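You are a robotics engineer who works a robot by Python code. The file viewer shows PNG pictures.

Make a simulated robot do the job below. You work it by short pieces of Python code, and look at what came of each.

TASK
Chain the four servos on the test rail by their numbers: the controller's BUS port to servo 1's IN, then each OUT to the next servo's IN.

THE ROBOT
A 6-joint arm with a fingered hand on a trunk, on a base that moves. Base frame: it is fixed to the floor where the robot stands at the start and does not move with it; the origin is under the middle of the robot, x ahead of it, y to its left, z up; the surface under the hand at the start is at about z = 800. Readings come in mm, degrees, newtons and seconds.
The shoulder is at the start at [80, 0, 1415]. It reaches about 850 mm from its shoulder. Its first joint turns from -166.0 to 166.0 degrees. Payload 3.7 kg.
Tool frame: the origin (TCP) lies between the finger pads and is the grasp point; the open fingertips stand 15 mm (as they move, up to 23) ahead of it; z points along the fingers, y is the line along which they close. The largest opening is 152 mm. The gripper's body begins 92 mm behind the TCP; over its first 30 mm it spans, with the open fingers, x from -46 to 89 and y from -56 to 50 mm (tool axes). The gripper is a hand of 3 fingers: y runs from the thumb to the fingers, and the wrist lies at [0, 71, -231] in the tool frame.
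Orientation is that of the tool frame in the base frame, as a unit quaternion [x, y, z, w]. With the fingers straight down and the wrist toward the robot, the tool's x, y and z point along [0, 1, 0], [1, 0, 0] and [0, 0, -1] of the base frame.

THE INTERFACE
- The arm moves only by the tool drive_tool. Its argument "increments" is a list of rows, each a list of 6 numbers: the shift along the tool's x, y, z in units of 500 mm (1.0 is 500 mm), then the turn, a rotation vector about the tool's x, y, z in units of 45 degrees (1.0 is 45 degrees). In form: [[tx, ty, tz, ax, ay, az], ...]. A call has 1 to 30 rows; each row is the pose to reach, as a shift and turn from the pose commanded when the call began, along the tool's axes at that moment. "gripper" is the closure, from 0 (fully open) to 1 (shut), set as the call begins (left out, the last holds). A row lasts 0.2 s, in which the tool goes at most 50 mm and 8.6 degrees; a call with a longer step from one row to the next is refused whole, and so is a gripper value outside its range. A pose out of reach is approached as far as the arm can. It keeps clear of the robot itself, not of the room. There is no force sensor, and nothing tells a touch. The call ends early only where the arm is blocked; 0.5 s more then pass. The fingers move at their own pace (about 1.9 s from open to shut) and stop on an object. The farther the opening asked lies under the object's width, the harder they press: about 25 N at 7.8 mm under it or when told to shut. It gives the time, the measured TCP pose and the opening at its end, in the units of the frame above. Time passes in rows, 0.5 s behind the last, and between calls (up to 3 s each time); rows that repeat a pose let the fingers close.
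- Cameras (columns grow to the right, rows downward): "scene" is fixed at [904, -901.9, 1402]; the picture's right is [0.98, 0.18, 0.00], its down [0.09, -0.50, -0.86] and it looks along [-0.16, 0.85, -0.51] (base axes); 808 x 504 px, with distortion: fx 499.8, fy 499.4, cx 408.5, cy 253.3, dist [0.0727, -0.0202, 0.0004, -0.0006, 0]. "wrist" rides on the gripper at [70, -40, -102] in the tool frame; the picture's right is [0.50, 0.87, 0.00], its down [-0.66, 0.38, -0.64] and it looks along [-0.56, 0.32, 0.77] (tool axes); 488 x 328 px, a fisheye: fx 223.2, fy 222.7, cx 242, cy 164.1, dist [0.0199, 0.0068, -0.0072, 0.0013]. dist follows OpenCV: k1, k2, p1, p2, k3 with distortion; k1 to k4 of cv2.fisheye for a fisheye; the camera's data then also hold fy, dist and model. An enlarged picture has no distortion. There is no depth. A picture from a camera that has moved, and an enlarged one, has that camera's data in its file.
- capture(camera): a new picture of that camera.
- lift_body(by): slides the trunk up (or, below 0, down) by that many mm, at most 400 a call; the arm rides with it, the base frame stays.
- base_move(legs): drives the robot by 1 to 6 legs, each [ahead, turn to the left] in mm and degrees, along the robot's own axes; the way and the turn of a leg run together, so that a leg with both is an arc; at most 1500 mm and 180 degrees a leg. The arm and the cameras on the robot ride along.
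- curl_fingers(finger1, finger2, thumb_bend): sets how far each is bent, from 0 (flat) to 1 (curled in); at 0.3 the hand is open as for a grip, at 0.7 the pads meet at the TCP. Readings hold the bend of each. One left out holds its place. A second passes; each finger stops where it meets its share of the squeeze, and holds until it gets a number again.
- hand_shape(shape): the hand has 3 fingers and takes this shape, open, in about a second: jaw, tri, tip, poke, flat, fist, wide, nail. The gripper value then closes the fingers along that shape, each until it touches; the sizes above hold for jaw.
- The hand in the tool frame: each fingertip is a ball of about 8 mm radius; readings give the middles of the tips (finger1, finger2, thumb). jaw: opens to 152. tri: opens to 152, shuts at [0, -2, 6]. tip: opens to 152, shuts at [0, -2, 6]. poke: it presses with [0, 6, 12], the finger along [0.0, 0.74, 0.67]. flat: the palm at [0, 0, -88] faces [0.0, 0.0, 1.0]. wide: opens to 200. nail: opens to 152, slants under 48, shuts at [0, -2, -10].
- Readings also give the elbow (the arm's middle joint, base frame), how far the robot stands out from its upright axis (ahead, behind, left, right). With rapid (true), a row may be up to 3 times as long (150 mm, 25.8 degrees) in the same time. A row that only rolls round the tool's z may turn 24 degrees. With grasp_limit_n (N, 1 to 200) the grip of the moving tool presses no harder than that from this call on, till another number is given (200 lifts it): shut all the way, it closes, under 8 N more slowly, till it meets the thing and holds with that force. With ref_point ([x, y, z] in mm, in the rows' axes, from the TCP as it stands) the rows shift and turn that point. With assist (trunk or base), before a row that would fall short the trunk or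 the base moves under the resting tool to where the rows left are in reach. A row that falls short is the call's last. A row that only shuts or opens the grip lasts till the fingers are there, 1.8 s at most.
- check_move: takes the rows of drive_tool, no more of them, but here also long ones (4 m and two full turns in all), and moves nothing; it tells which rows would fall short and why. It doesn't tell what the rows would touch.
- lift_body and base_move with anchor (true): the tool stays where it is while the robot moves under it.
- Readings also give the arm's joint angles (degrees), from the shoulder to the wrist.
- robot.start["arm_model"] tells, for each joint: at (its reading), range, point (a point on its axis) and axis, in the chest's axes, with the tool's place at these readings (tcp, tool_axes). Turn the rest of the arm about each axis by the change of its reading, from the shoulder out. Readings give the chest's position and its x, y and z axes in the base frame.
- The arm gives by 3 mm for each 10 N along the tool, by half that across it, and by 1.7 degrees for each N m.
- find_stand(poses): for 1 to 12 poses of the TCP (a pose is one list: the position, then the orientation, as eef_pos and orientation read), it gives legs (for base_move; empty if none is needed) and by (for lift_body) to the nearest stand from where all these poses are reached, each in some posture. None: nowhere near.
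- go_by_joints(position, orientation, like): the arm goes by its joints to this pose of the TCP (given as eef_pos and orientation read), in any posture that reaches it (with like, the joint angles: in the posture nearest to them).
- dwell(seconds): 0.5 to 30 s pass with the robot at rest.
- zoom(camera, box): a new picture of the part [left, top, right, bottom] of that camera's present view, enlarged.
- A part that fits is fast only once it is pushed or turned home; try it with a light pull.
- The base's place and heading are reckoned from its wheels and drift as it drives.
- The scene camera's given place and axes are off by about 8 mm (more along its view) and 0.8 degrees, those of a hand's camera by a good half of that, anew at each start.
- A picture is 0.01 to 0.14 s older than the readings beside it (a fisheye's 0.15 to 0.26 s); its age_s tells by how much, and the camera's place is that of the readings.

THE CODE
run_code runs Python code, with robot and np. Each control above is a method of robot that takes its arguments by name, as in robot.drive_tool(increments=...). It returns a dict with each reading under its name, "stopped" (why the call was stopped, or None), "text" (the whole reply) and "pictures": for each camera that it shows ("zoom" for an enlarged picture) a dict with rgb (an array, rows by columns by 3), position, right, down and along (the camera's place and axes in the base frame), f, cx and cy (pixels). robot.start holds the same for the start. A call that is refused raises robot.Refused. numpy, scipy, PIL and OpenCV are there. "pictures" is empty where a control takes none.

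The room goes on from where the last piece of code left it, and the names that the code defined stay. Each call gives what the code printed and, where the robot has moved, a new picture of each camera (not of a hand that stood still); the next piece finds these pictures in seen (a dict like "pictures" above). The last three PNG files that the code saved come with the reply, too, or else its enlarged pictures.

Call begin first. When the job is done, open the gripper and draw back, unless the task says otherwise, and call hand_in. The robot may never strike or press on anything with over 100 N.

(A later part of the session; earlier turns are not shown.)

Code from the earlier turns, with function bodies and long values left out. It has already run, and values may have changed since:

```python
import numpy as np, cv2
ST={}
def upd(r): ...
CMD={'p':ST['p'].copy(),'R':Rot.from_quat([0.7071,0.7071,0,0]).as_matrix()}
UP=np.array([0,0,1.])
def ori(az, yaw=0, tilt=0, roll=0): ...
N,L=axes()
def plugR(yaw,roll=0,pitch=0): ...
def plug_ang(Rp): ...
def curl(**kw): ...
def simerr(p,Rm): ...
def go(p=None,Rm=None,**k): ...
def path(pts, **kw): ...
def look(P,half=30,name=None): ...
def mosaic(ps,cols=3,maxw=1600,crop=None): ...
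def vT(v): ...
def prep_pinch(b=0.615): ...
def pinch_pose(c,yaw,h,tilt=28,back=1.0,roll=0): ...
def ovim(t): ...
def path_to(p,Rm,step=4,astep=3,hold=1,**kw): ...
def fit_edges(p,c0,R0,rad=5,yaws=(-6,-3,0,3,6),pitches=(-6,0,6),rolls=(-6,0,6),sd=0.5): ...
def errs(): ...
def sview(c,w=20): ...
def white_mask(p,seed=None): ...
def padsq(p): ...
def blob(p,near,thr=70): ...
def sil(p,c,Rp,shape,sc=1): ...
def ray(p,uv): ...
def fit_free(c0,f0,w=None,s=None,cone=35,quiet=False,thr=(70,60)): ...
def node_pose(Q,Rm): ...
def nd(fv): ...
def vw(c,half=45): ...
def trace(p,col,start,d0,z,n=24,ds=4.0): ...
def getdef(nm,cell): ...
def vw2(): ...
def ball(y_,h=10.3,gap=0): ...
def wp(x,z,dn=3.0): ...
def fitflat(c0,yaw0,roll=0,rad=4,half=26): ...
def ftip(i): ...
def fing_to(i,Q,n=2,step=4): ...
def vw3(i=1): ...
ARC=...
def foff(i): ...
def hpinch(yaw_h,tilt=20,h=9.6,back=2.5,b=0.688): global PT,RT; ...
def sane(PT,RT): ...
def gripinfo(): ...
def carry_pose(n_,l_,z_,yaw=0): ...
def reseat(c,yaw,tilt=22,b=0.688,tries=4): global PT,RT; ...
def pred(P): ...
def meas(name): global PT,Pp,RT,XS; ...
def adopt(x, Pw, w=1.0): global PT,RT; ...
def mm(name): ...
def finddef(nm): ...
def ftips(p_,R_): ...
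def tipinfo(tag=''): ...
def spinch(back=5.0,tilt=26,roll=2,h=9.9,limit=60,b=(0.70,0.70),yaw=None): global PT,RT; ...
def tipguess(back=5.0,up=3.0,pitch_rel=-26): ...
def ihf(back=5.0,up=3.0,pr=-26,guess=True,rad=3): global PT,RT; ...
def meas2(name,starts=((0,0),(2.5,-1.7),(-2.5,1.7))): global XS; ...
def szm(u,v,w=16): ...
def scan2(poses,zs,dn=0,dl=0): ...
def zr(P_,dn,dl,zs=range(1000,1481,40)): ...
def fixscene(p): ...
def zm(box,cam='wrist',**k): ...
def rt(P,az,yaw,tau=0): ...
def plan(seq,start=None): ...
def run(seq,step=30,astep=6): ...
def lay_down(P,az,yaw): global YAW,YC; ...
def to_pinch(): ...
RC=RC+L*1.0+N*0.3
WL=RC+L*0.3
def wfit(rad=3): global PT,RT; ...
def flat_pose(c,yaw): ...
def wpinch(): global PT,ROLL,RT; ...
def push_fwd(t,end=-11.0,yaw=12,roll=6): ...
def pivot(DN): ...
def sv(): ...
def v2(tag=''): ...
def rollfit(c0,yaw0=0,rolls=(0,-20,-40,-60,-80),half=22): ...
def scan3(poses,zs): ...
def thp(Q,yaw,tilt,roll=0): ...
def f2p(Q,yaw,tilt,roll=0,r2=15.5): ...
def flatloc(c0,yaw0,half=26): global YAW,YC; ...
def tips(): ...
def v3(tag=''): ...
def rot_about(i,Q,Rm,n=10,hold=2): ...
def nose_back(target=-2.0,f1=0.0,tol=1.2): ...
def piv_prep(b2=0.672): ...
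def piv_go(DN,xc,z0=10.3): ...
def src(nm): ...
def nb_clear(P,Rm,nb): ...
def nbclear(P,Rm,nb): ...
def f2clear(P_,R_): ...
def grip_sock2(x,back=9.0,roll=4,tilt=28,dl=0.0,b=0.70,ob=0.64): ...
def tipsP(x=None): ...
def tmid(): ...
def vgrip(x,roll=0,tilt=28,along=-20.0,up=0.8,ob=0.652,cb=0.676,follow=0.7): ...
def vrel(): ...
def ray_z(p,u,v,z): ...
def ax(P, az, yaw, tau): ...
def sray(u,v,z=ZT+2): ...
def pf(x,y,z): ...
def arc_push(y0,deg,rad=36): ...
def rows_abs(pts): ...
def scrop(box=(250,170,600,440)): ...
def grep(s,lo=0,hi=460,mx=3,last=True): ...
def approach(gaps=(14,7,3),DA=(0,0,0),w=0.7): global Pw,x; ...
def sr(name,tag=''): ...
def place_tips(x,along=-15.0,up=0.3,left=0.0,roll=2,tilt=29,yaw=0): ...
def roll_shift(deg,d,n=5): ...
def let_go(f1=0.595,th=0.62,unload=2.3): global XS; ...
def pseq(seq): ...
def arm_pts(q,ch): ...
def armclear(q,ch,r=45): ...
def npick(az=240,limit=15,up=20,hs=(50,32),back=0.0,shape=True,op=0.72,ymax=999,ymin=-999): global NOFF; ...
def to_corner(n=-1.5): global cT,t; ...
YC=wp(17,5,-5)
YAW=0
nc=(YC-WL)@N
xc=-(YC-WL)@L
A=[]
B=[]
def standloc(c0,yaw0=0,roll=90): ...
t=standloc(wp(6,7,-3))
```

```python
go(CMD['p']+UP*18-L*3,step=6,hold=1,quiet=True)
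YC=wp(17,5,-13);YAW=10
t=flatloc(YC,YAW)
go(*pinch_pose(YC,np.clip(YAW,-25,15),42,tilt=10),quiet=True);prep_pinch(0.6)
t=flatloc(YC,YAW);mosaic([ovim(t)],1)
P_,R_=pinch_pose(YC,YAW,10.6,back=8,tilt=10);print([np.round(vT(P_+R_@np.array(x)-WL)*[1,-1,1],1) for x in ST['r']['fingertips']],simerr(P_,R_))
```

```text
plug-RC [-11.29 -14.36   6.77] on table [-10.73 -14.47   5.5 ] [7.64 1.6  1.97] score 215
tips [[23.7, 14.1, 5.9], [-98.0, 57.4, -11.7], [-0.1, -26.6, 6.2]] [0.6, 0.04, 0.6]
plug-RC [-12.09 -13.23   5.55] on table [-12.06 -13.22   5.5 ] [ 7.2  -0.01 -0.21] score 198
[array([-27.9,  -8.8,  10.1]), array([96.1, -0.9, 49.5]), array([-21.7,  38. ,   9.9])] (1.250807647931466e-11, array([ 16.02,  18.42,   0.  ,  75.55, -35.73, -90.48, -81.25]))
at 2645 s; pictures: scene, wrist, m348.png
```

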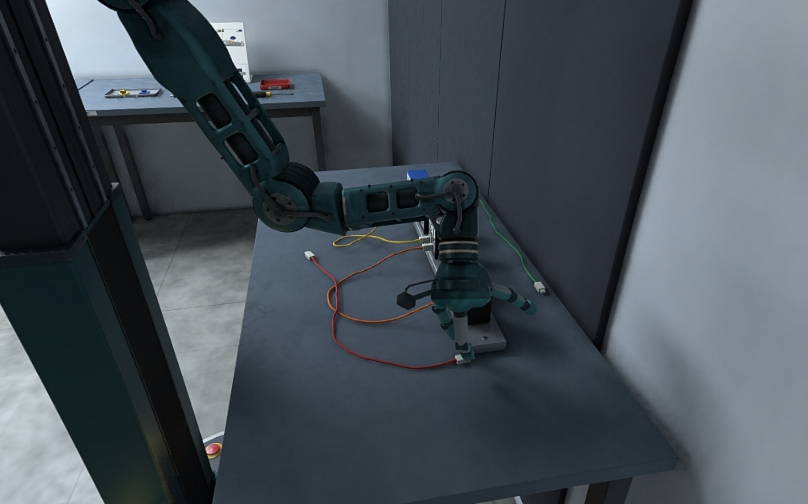

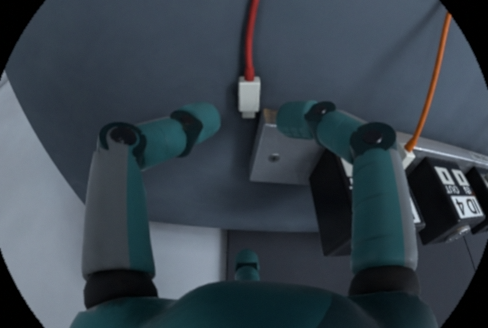

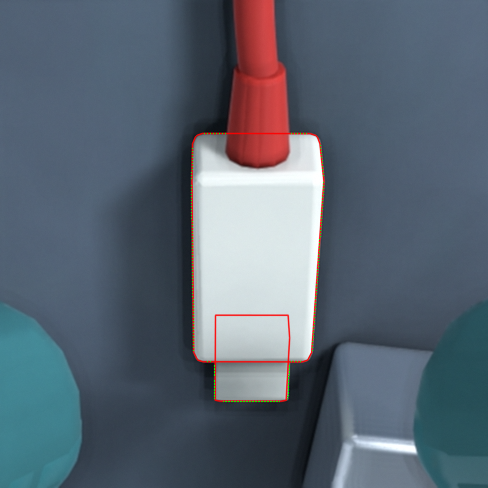

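```python
cT=RC-N*0.3-L*8.3
t1=wpinch()
path_to(*flat_pose(cT-N*7-L*1,-1),step=3,hold=0);P_,R_=flat_pose(cT+N*0.8+L*0.5,-1);path_to(P_-UP*1.2,R_,step=2.5,hold=1);print(errs())
curl(finger1=0.56,thumb_bend=0.625)
go(CMD['p']+UP*10-N*3,step=4,hold=1,quiet=True);upd(robot.dwell(seconds=0.5))
t=flatloc(cT+UP*5.5,0);mosaic([ovim(t),sview(cT,20)],2,1400)
```

```text
tips [[14.5, 7.9, 7.2], [-98.0, 57.4, -11.7], [0.2, -17.3, 6.8]] [0.65, 0.04, 0.67]
 [15.   9.2  6.2] [ -0.6 -16.5   7.2] [0.65, 0.04, 0.67] d 30.1 roll 1.3 yaw 8.8 z [np.float64(10.5), np.float64(9.8)] [-1.67  2.04 -1.39]
plug-RC [-11.24 -13.16   7.1 ] [ 4.61  0.11 -1.35] score 152
(array([-3.09,  1.17, -0.49]), array([-0.54,  0.24,  0.3 ]))
tips [[32.1, 18.1, 8.3], [-98.0, 57.4, -11.7], [0.1, -27.0, 8.1]] [0.54, 0.04, 0.61]
plug-RC [ 0.39 -8.86  6.54] on table [ 1.27 -8.82  5.5 ] [ 0.18  0.24 -0.62] score 191
at 2655 s; pictures: scene, wrist, m349.png
```

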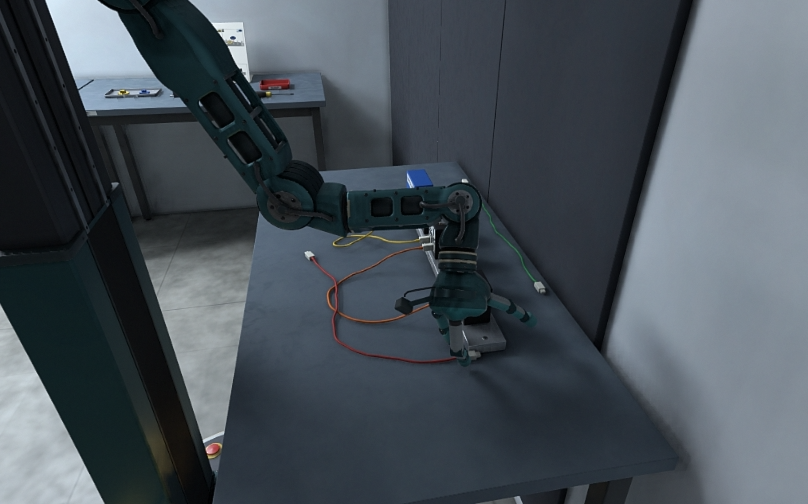

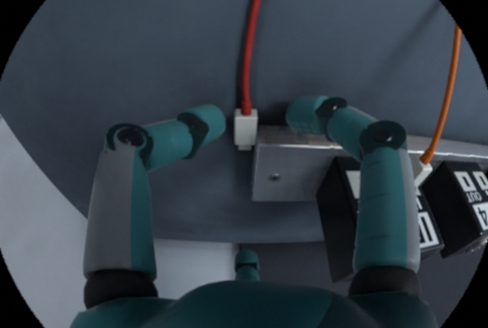

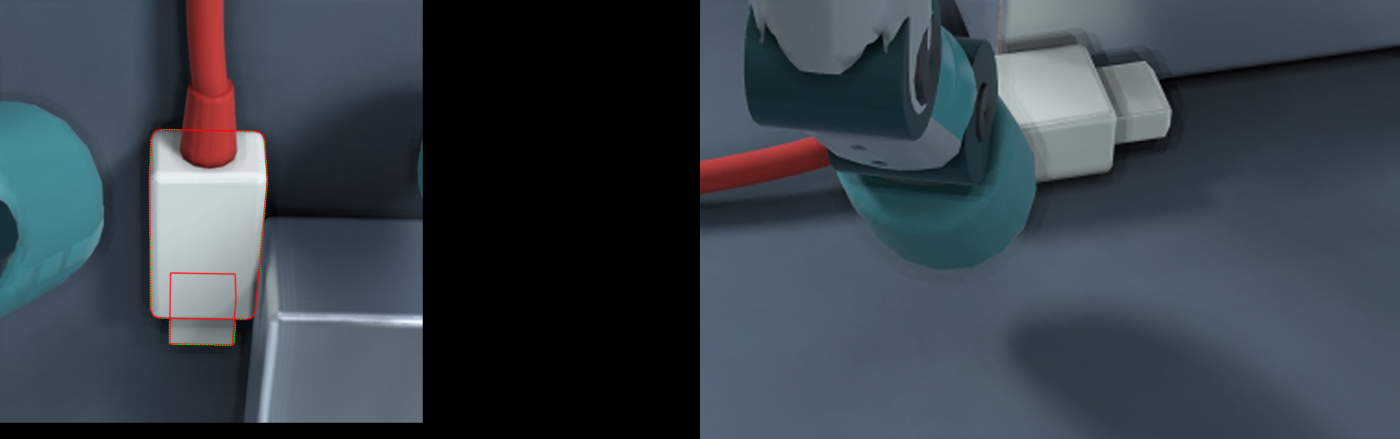

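```python
go(CMD['p']+UP*12,step=6,hold=1,quiet=True)
piv_prep(0.66);print(ST['r']['fingertips'])
t=flatloc(YC,YAW)
nc=(YC-WL)@N;xc=-(YC-WL)@L
ok=piv_go(nc+3.0,xc,9.8);A=[];B=[];v3('up')
t=standloc(wp(6,7,-2));mosaic(A+B+[ovim(t)[4:484,4:484]],3,1500)
```

```text
[[31.7, 17.3, 6.2], [-13.0, 8.1, 6.7], [0.7, -34.7, 5.8]]
plug-RC [ 0.04 -8.62  5.58] on table [ 0.09 -8.62  5.5 ] [0.12 0.14 0.12] score 183
finger at [-1.4   0.66  0.35] [-13.0, 8.1, 6.7]
finger at [-0.58  0.01  0.45] [-13.0, 8.1, 6.7]
up tips (n,x,z) [[-24.8, -21.4, 22.9], [3.1, 15.6, 21.5], [-36.3, 38.0, 23.6]] [-1.12 -2.16 -0.42] [0.55, 0.66, 0.56]
plug (n,x,z) [-1.8  8.7  7.6] [  0.66 112.43   3.43] score 101
at 2669 s; pictures: scene, wrist, m350.png
```

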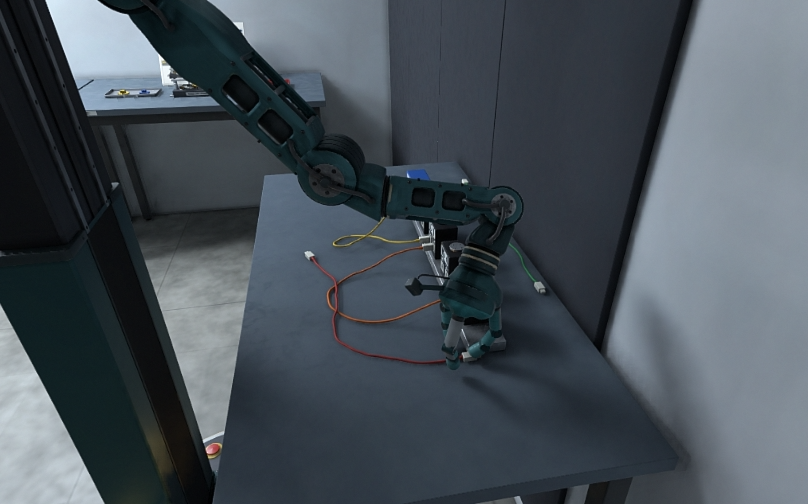

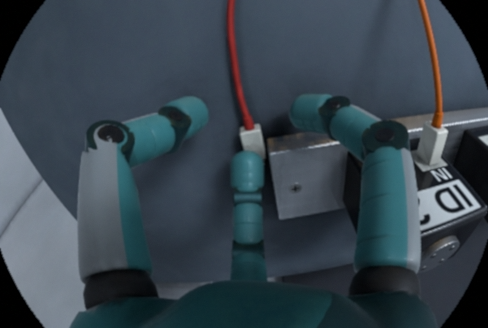

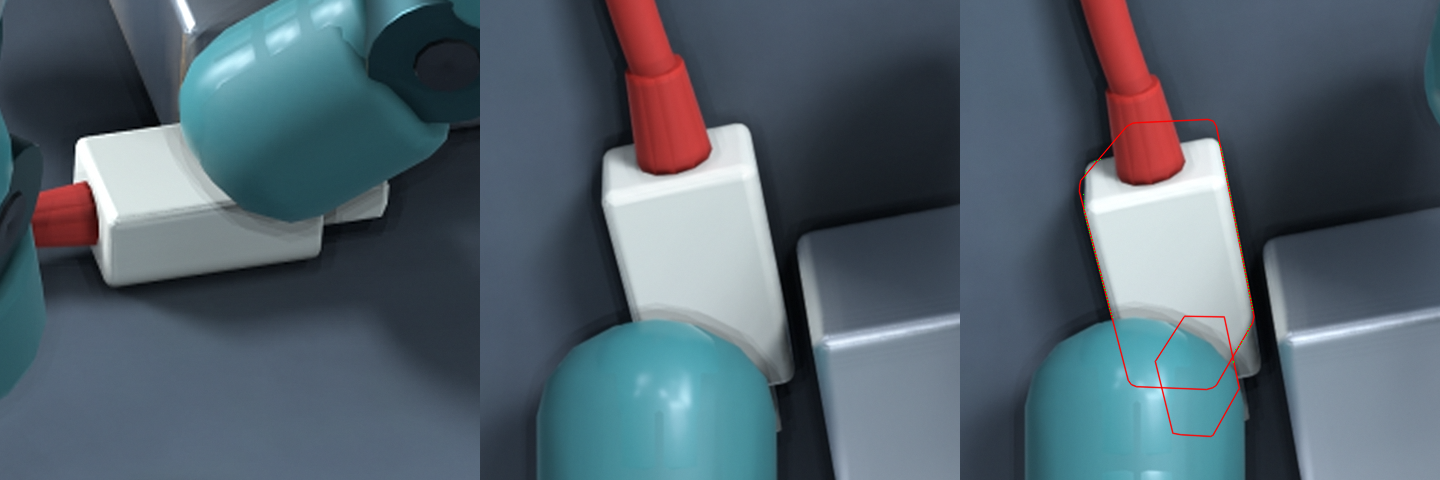

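```python
def piv_go2(DN,xc,z0=9.8,Rh=None):
    Rh=ori(150,-12,-3) if Rh is None else Rh;TT=np.array(ST['r']['fingertips'][1]);x0=xc+17.5
    go(wp(x0+6,26,DN)-Rh@TT,Rh,step=6,hold=1,quiet=True);fing_to(1,wp(x0+6,14,DN),1)
    off=CMD['p']-ftip(1);path([(wp(x0+6,z0+1,DN)+off,Rh),(wp(x0+3,z0+0.5,DN)+off,Rh),(wp(x0,z0+0.5,DN)+off,Rh),(wp(x0,z0+0.5,DN)+off,Rh)]);tips()
    off=(CMD['p']-ftip(1)+off)/2+L*(((CMD['p']-ftip(1))-off)@L)/2
    pre=[(x_,z0) for x_ in np.arange(x0-2,19,-2.5)]+[(17.6,z0)]
    arc=[(17.2,z0+1.6),(16.8,13.6),(16.2,15.3),(15.5,16.8),(14.6,18.2),(13.5,19.4),(12.4,20.3),(11.2,21.0),(10.2,21.4)]
    path([(wp(x_,z_,DN)+off,Rh) for x_,z_ in pre+arc+[arc[-1]]*2])
    if errs()[0][1]<-5.5:
        print('JAM',errs()[0]);path_to(CMD['p']-L*12,CMD['R'],step=4,hold=1);return False
    upd(robot.dwell(seconds=0.5));return True
go(CMD['p']+UP*8-L*10,step=6,hold=1,quiet=True);upd(robot.dwell(seconds=0.5))
t=flatloc(wp(10,5,0),2)
nc=(YC-WL)@N;xc=-(YC-WL)@L
ok=piv_go2(nc+3.0,xc,9.8);A=[];B=[];v3('up')
t=standloc(wp(6,7,-2));mosaic(A+B+[ovim(t)[4:484,4:484]],3,1500)
```

```text
plug-RC [  0.96 -10.9    6.59] on table [  1.58 -10.92   5.5 ] [ 0.62  0.49 -0.54] score 205
finger at [-1.12 -0.72 -0.51] [-13.8, 8.3, 5.8]
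tips (n,x,z) [[-22.1, -9.1, 12.7], [5.8, 28.0, 11.3], [-33.6, 50.4, 13.4]] [-1.07  1.64 -1.16] [0.55, 0.66, 0.56]
up tips (n,x,z) [[-22.4, -26.4, 23.3], [-1.0, 9.8, 22.7], [-33.8, 33.0, 23.9]] [-0.72  1.28 -1.16] [0.55, 0.69, 0.56]
plug (n,x,z) [-1.   7.   7.8] [-2.03 89.94 -0.29] score 104
at 2678 s; pictures: scene, wrist, m351.png
```

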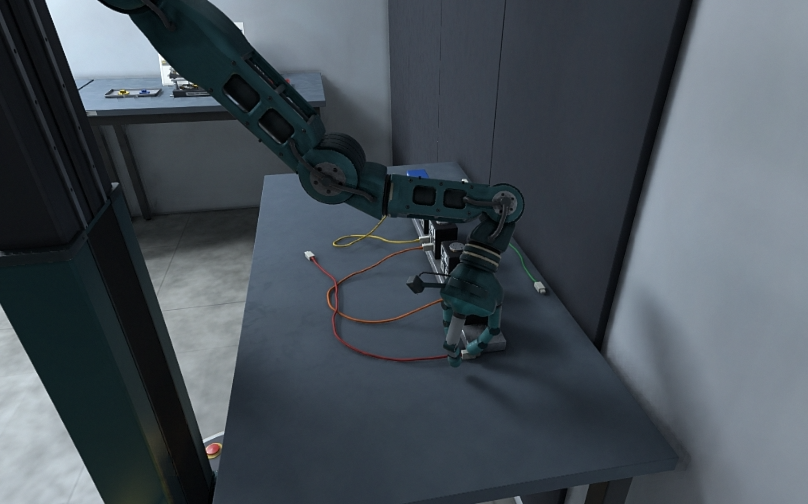

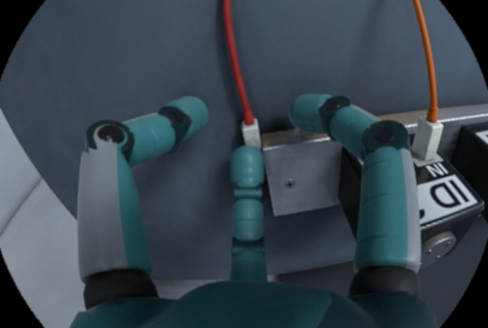

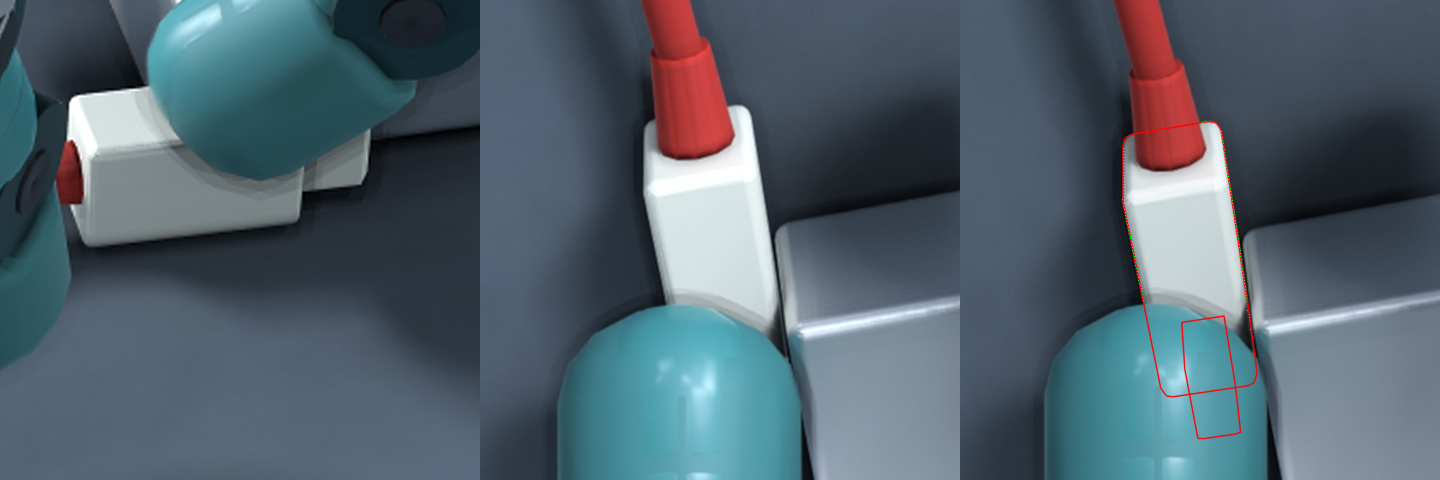

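```python
A=[];B=[]
upd(robot.curl_fingers(finger1=0.615,finger2=0.68,thumb_bend=0.63));upd(robot.dwell(seconds=1.0));tips()
d=wp(8.8,22.2,4.0)-ftip(1);path_to(CMD['p']+d,CMD['R'],step=2,hold=3);v3('fwd')
rot_about(1,wp(8.6,21.8,4.2),ori(150,-6,14),n=7,hold=2);v3('half')
mosaic(A+B,2,1500)
```

```text
tips (n,x,z) [[-18.3, -18.7, 23.2], [-5.0, 6.6, 21.6], [-24.7, 22.0, 22.8]] [-1.36  2.93 -1.56] [0.61, 0.71, 0.63]
fwd tips (n,x,z) [[-7.7, -14.4, 25.9], [12.9, 13.1, 23.4], [-14.1, 26.3, 25.5]] [0.2  0.83 0.52] [0.61, 0.67, 0.63]
half tips (n,x,z) [[-21.3, -16.8, 16.8], [0.3, 8.3, 22.5], [-23.6, 24.2, 17.4]] [-2.33  1.08  0.8 ] [0.61, 0.68, 0.64]
at 2685 s; pictures: scene, wrist, m352.png
```

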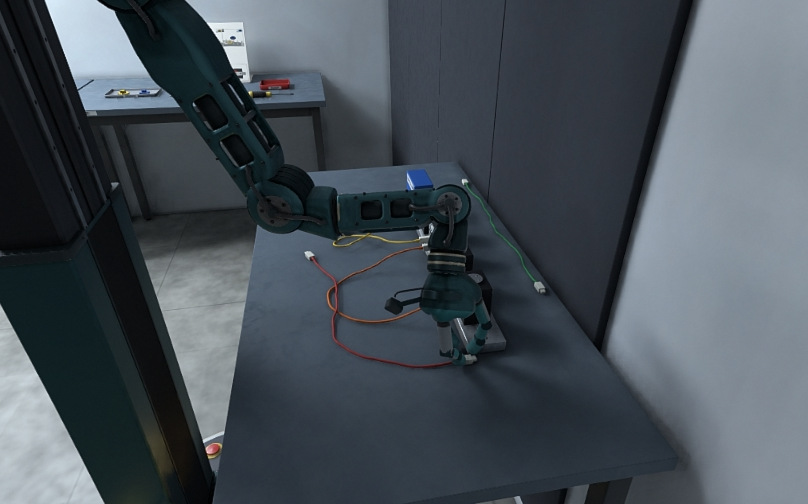

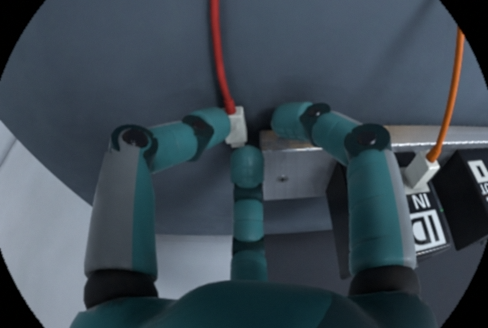

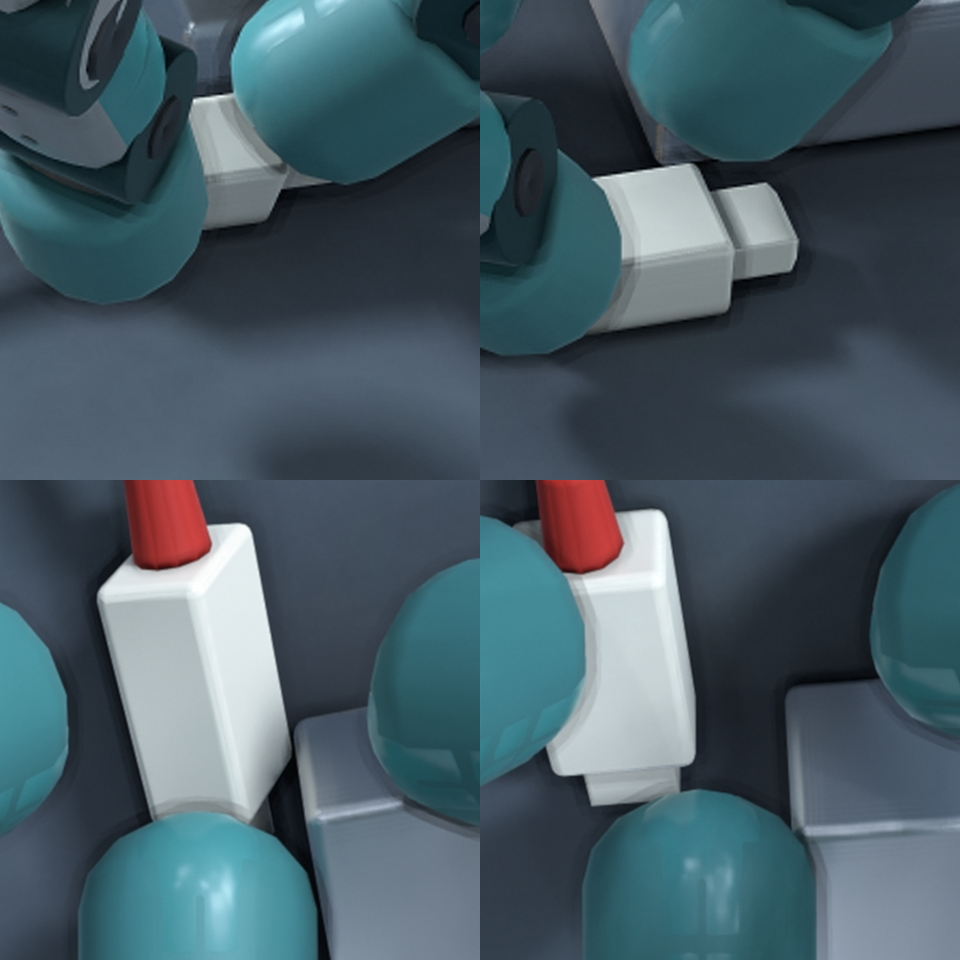

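```python
def replace_plug(c0,yaw0,n=0.0):
    global YC,YAW,t,cT
    YC=c0;YAW=yaw0
    go(*pinch_pose(YC,0,42,tilt=10),step=8,quiet=True);prep_pinch(0.6)
    t=flatloc(YC,YAW);assert t[3]['score']>120
    cT=RC+N*n-L*8.3
    t1=wpinch()
    path_to(*flat_pose(cT-N*5-L*1.5,-1),step=3,hold=0);P_,R_=flat_pose(cT+N*0.5+L*0.5,-1);path_to(P_-UP*1.2,R_,step=2.5,hold=1);print(errs())
    curl(finger1=0.56,thumb_bend=0.625)
    go(CMD['p']+UP*10-N*3,step=4,hold=1,quiet=True);upd(robot.dwell(seconds=0.5))
    t=flatloc(cT+UP*5.5,0)
go(CMD['p']+UP*18,step=6,hold=1,quiet=True)
replace_plug(wp(18,5,-7),2);mosaic([ovim(t),sview(cT,20)],2,1400)
```

```text
tips [[23.1, 14.7, 7.4], [-98.4, 57.6, -11.5], [0.3, -27.7, 6.2]] [0.6, 0.02, 0.61]
plug-RC [ -8.24 -18.62   5.75] on table [ -8.09 -18.62   5.5 ] [ 2.39  0.06 -0.1 ] score 193
tips [[17.1, 9.7, 5.6], [-98.4, 57.6, -11.5], [0.4, -12.2, 4.3]] [0.64, 0.02, 0.66]
 [15.6  9.2  6.6] [  0.7 -14.8   5.6] [0.65, 0.02, 0.67] d 28.3 roll -2.4 yaw 3.7 z [np.float64(10.5), np.float64(11.7)] [-1.49  1.55 -0.99]
plug-RC [ -7.44 -15.57   8.07] [10.18  0.17 -1.21] score 140
(array([-2.25,  1.5 , -0.49]), array([-0.32,  0.33,  0.17]))
tips [[34.2, 20.0, 6.9], [-98.4, 57.6, -11.5], [0.2, -23.3, 5.7]] [0.53, 0.02, 0.62]
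plug-RC [  1.58 -12.22   7.9 ] on table [  3.65 -12.49   5.5 ] [-6.23 -6.49 -0.83] score 72
at 2702 s; pictures: scene, wrist, m353.png
```

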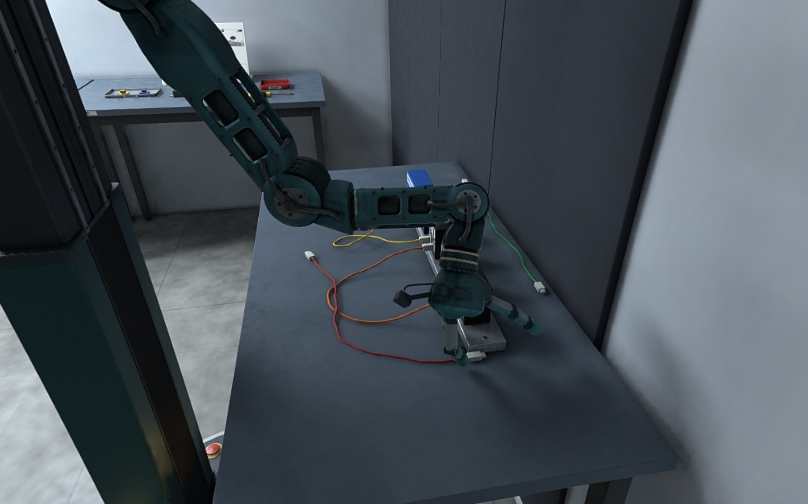

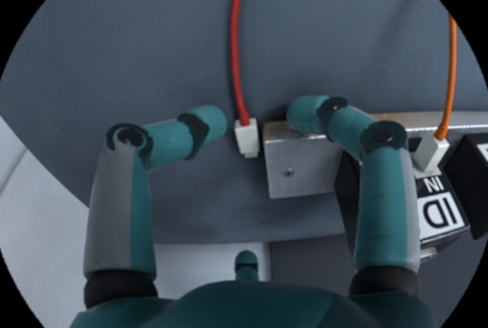

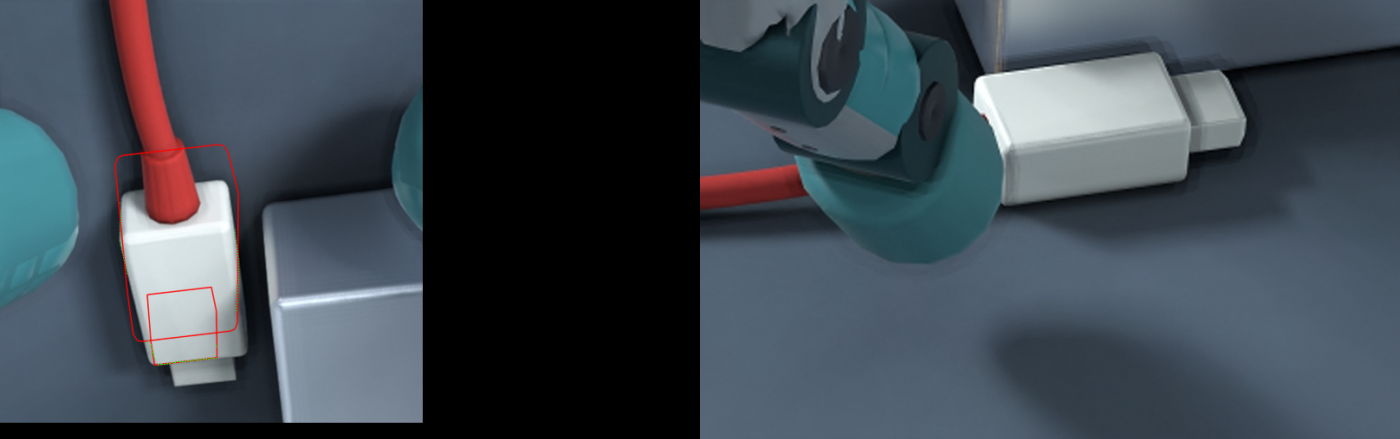

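```python
t=flatloc(wp(11.5,5,8),0)
go(CMD['p']+UP*14,step=6,hold=1,quiet=True)
t=nose_back(target=0.0,f1=0.95,tol=1.5)
print(ST['r']['fingertips']);mosaic([ovim(t),sview(cT,20)],2,1400)
```

```text
plug-RC [  8.55 -12.15   6.04] on table [  9.04 -12.21   5.5 ] [-0.15 -0.25 -0.95] score 200
plug-RC [  9.22 -11.68   5.65] on table [  9.31 -11.66   5.5 ] [ 0.65  0.22 -0.49] score 208
finger at [ 0.35  0.06 -0.85] [-31.6, 17.9, 6.9]
plug-RC [  2.45 -12.69   6.22] on table [  2.96 -12.67   5.5 ] [ 2.42  0.23 -1.41] score 125
finger at [ 1.59  0.06 -0.9 ] [-33.1, 18.7, 6.3]
plug-RC [  0.93 -13.51   6.67] on table [  1.78 -13.48   5.5 ] [ 4.09  0.13 -0.43] score 142
finger at [ 1.25  0.2  -0.11] [-32.8, 19.2, 6.2]
plug-RC [  0.38 -13.74   6.44] on table [  1.06 -13.71   5.5 ] [ 3.69  0.11 -0.62] score 141
[[-18.0, -9.9, -37.5], [-32.8, 19.2, 6.2], [-0.4, -116.8, -15.0]]
at 2722 s; pictures: scene, wrist, m354.png
```

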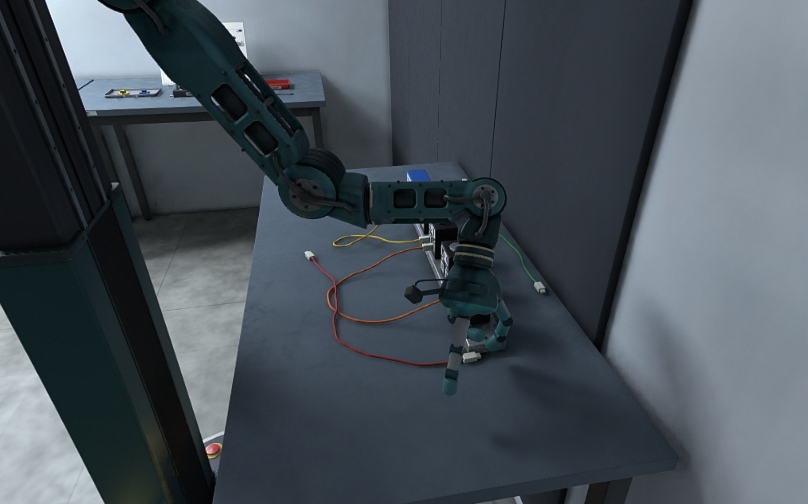

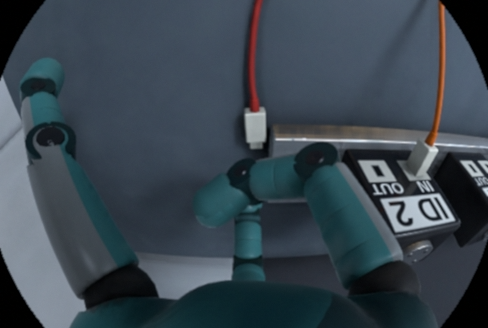

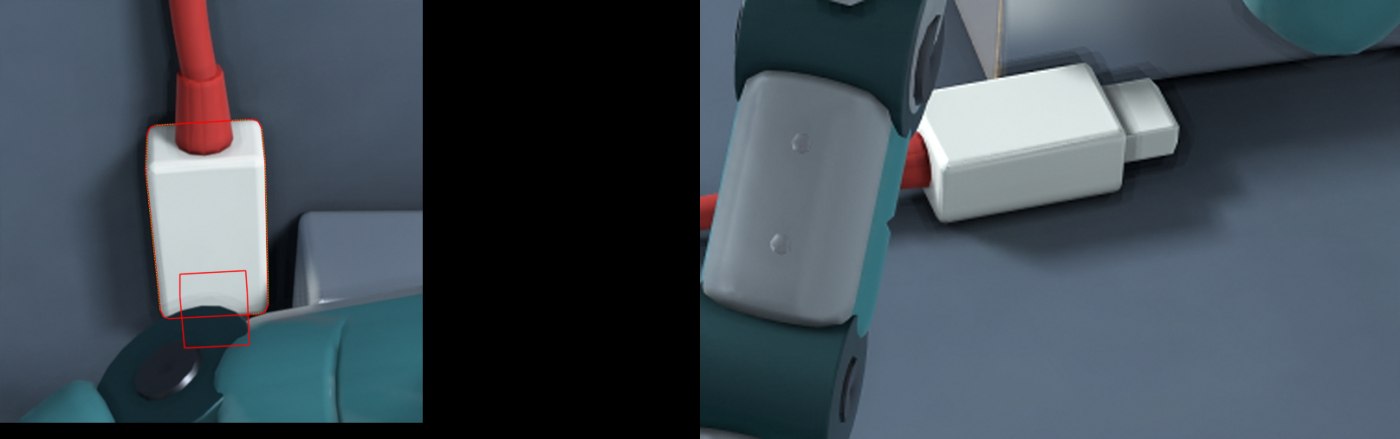

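```python
go(CMD['p']+UP*14,step=6,hold=1,quiet=True)
upd(robot.curl_fingers(finger1=0.5));upd(robot.dwell(seconds=1.0))
piv_prep(0.67);upd(robot.dwell(seconds=0.5));TT2=np.array(ST['r']['fingertips'][1]);print(ST['r']['fingertips'])
t=flatloc(YC,YAW)
nc=(YC-WL)@N;xc=-(YC-WL)@L
ok=piv_go2(nc+3.5,xc,9.8);A=[];B=[];v3('up')
t=standloc(wp(6,7,-2));mosaic(A+B+[ovim(t)[4:484,4:484]],3,1500)
```

```text
[[31.5, 17.9, 5.9], [-11.8, 6.5, 5.3], [-0.2, -35.0, 6.3]]
plug-RC [  0.65 -13.6    5.56] on table [  0.69 -13.6    5.5 ] [3.37 1.01 0.21] score 200
finger at [-0.67 -0.46 -0.27] [-11.8, 6.5, 5.3]
tips (n,x,z) [[-19.2, -5.8, 11.3], [5.3, 31.7, 10.3], [-31.1, 54.8, 11.1]] [-1.2   2.01 -1.75] [0.55, 0.67, 0.56]
up tips (n,x,z) [[-20.9, -27.1, 21.8], [3.6, 10.4, 20.6], [-32.8, 33.4, 21.4]] [-2.34  1.83 -2.47] [0.55, 0.67, 0.56]
plug (n,x,z) [-0.4 10.9  9. ] [ 1.15 89.38 -2.25] score 70
at 2738 s; pictures: scene, wrist, m355.png
```

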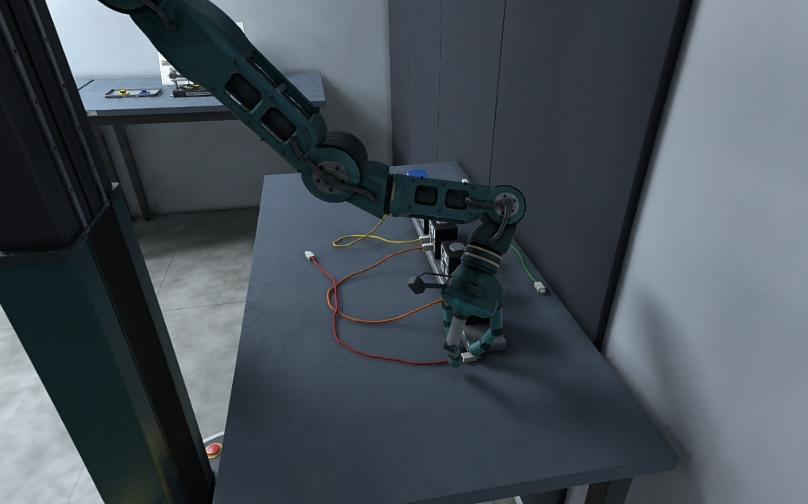

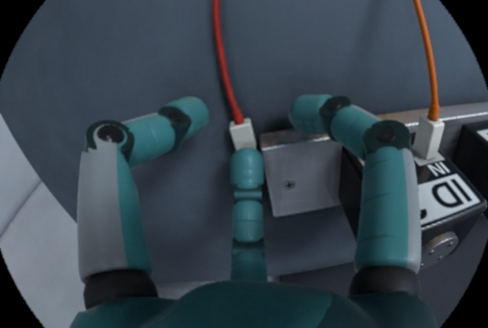

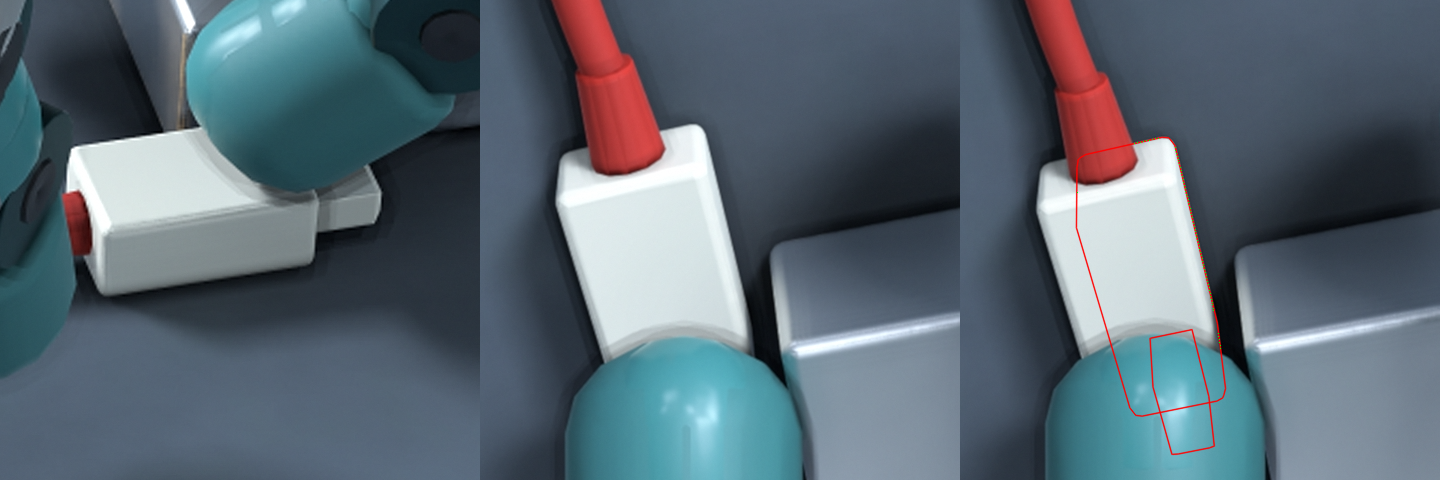

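```python
def piv_stage(DN,xc,z0=9.0,Rh=None,pics=True):
    Rh=ori(150,-12,-3) if Rh is None else Rh;TT=np.array(ST['r']['fingertips'][1]);x0=xc+17.5
    go(wp(x0+5,26,DN)-Rh@TT,Rh,step=6,hold=1,quiet=True);fing_to(1,wp(x0+5,13,DN),1)
    off=CMD['p']-ftip(1);path([(wp(x0+5,z0+1,DN)+off,Rh),(wp(x0+2.5,z0+0.3,DN)+off,Rh),(wp(x0,z0,DN)+off,Rh),(wp(x0,z0,DN)+off,Rh)]);tips()
    off=(CMD['p']-ftip(1)+off)/2
    st_=[[(x_,z0) for x_ in np.arange(x0-2,19.5,-2.5)]+[(18.2,z0)]*2,[(18.0,z0+1.3),(17.8,z0+2.6),(17.4,13.0),(17.0,14.4),(17.0,14.4)],[(16.4,15.6),(15.6,16.8),(14.6,18.2),(13.5,19.4),(12.4,20.3),(11.2,21.0),(10.4,21.5),(10.4,21.5),(10.4,21.5)]]
    for s in st_:
        path([(wp(x_,z_,DN)+off,Rh) for x_,z_ in s])
        if pics: v3(str(s[-1]))
        if errs()[0][1]<-6:
            print('JAM',errs()[0]);path_to(CMD['p']-L*12,CMD['R'],step=4,hold=1);return False
    return True
go(CMD['p']+UP*8-L*12,step=6,hold=1,quiet=True);upd(robot.dwell(seconds=0.5))
t=flatloc(wp(13,5,0),3)
nc=(YC-WL)@N;xc=-(YC-WL)@L;A=[];B=[]
ok=piv_stage(nc+3.0,xc);mosaic(A+B,3,1500)
```

```text
plug-RC [ -0.1  -12.34   6.55] on table [  0.45 -12.36   5.5 ] [1.54 0.45 0.04] score 197
finger at [-0.75 -0.1   0.62] [-11.8, 6.5, 5.3]
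tips (n,x,z) [[-21.3, -6.0, 10.1], [3.3, 31.4, 9.0], [-33.1, 54.5, 9.7]] [-0.75  0.31 -0.85] [0.55, 0.67, 0.56]
(18.2, 9.0) tips (n,x,z) [[-20.5, -16.7, 10.9], [2.0, 20.0, 8.3], [-32.5, 43.8, 10.8]] [-0.17 -1.57  0.23] [0.55, 0.68, 0.56]
(17.0, 14.4) tips (n,x,z) [[-21.2, -17.2, 14.8], [3.0, 20.0, 12.9], [-33.4, 43.3, 15.0]] [-0.97 -2.35 -1.27] [0.55, 0.67, 0.56]
(10.4, 21.5) tips (n,x,z) [[-21.0, -20.3, 22.5], [6.8, 18.4, 19.5], [-33.7, 40.0, 22.9]] [-1.06 -5.91 -0.47] [0.55, 0.65, 0.56]
at 2749 s; pictures: scene, wrist, m356.png
```

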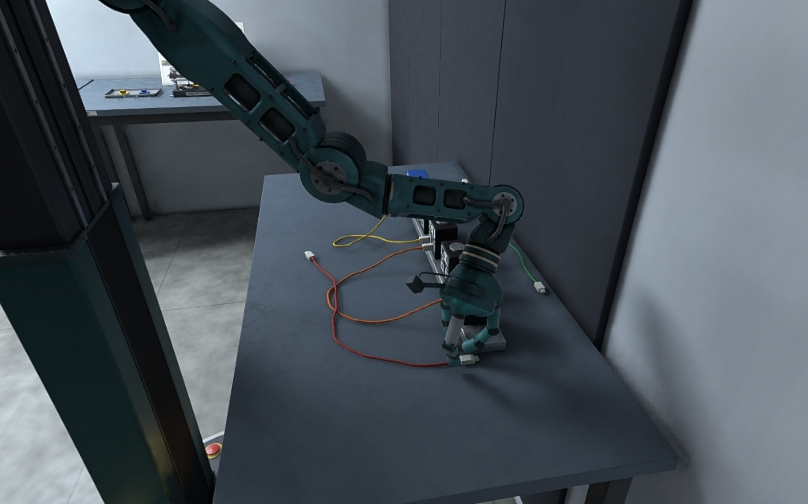

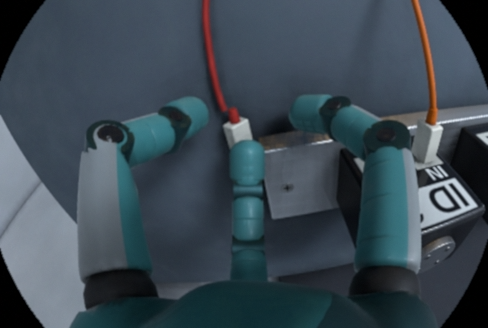

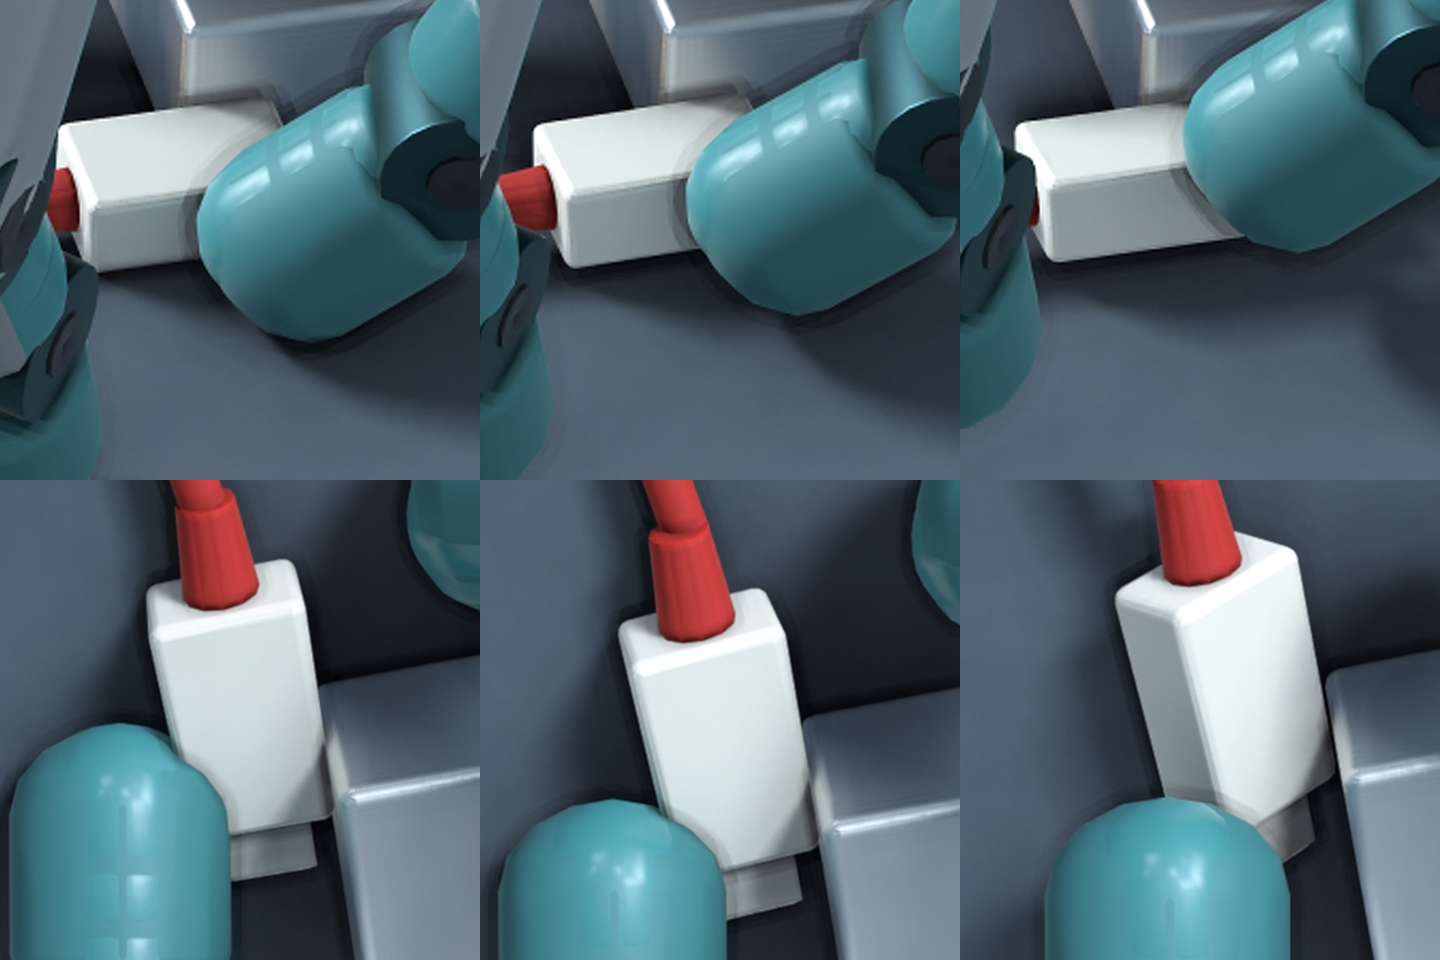

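```python
print(ARC)
go(CMD['p']+UP*10-L*14,step=6,hold=1,quiet=True);upd(robot.dwell(seconds=1.0));tips()
t=flatloc(wp(14,5,0),3);mosaic([ovim(t),sview(YC,20)],2,1400)
```

```text
[(21, 9.3), (18, 9.2), (16.5, 9.2), (16.5, 11), (16.2, 13), (15.8, 14.8), (15.2, 16.4), (14.5, 17.8), (13.7, 19), (12.7, 20), (11.6, 20.7), (10.3, 21), (9, 20.8), (8.7, 20.3)]
tips (n,x,z) [[-22.4, -13.6, 32.4], [2.1, 22.7, 31.6], [-34.3, 46.9, 32.0]] [-1.96  1.46 -1.17] [0.55, 0.68, 0.56]
plug-RC [ -3.98 -18.41   3.73] on table [ -4.86 -18.32   5.5 ] [0.51 2.46 2.98] score 170
at 2751 s; pictures: scene, wrist, m357.png
```

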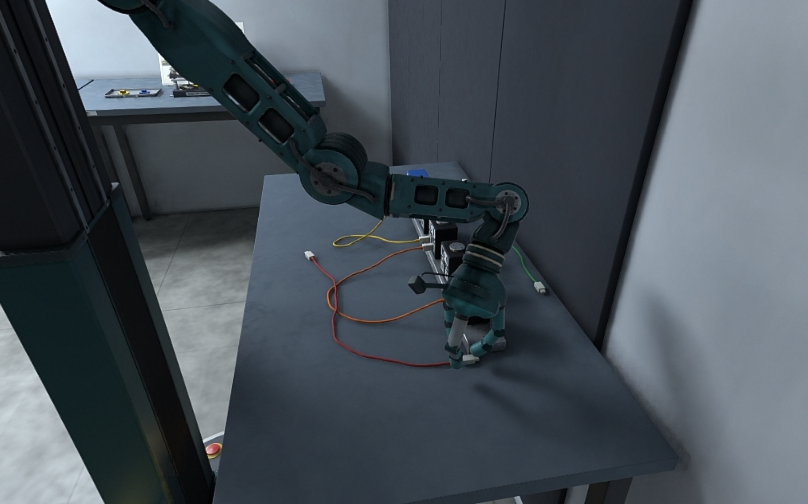

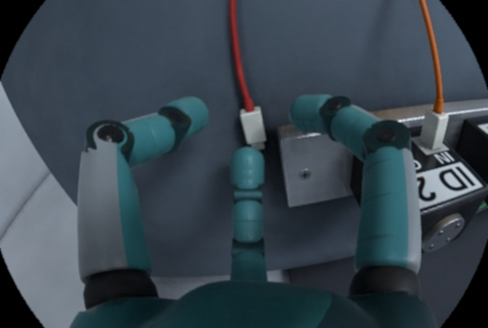

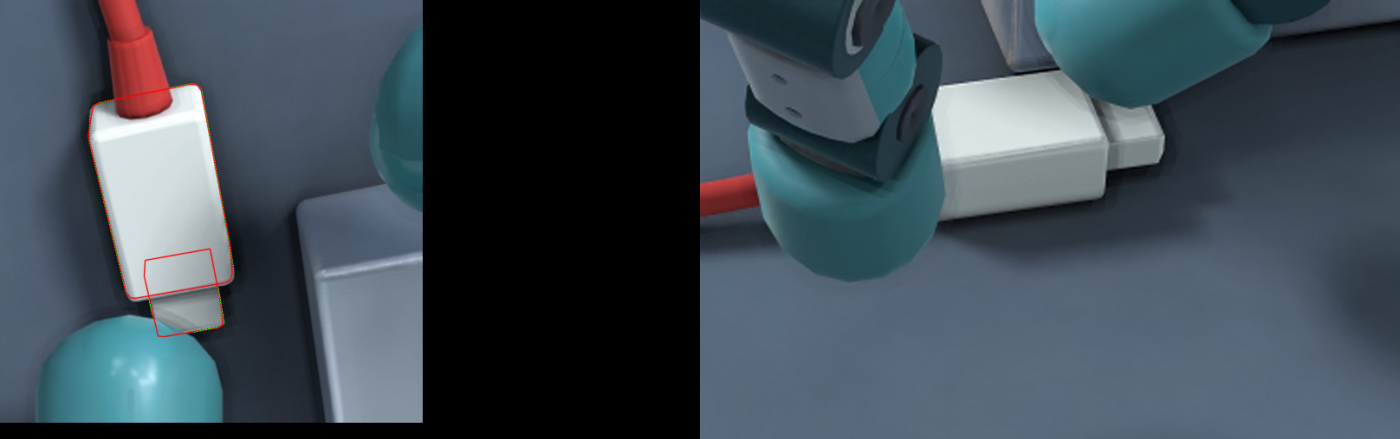

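```python
go(CMD['p']+UP*10,step=6,hold=1,quiet=True)
replace_plug(YC.copy(),YAW,n=-1.5)
if t[3]['score']<120: t=flatloc(YC+N*4,YAW)
mosaic([ovim(t),sview(cT,20)],2,1400)
```

```text
tips [[23.6, 14.4, 6.2], [-99.8, 58.0, -12.5], [-0.1, -28.2, 5.9]] [0.6, 0.0, 0.6]
plug-RC [ -4.91 -17.39   6.39] on table [ -4.35 -17.36   5.5 ] [-0.11  0.34 -0.1 ] score 199
tips [[14.8, 8.7, 5.3], [-99.8, 58.0, -12.5], [0.5, -14.4, 6.5]] [0.65, 0.0, 0.66]
 [10.1  5.5  5.7] [ -0.5 -20.2   7.7] [0.68, 0.0, 0.65] d 27.9 roll 5.0 yaw -6.7 z [np.float64(11.5), np.float64(9.1)] [-2.72  0.89 -1.29]
plug-RC [ -5.79 -19.8    7.13] [-5.27  7.95 -3.79] score 68
(array([-5.33,  0.73, -0.89]), array([-0.37,  0.44, -0.29]))
tips [[31.9, 18.2, 6.0], [-99.8, 58.0, -12.5], [-1.0, -22.4, 5.6]] [0.55, 0.0, 0.61]
plug-RC [  2.5  -10.47   9.51] on table [  6.02 -10.31   5.5 ] [-9.85  4.9   1.06] score 135
at 2767 s; pictures: scene, wrist, m358.png
```

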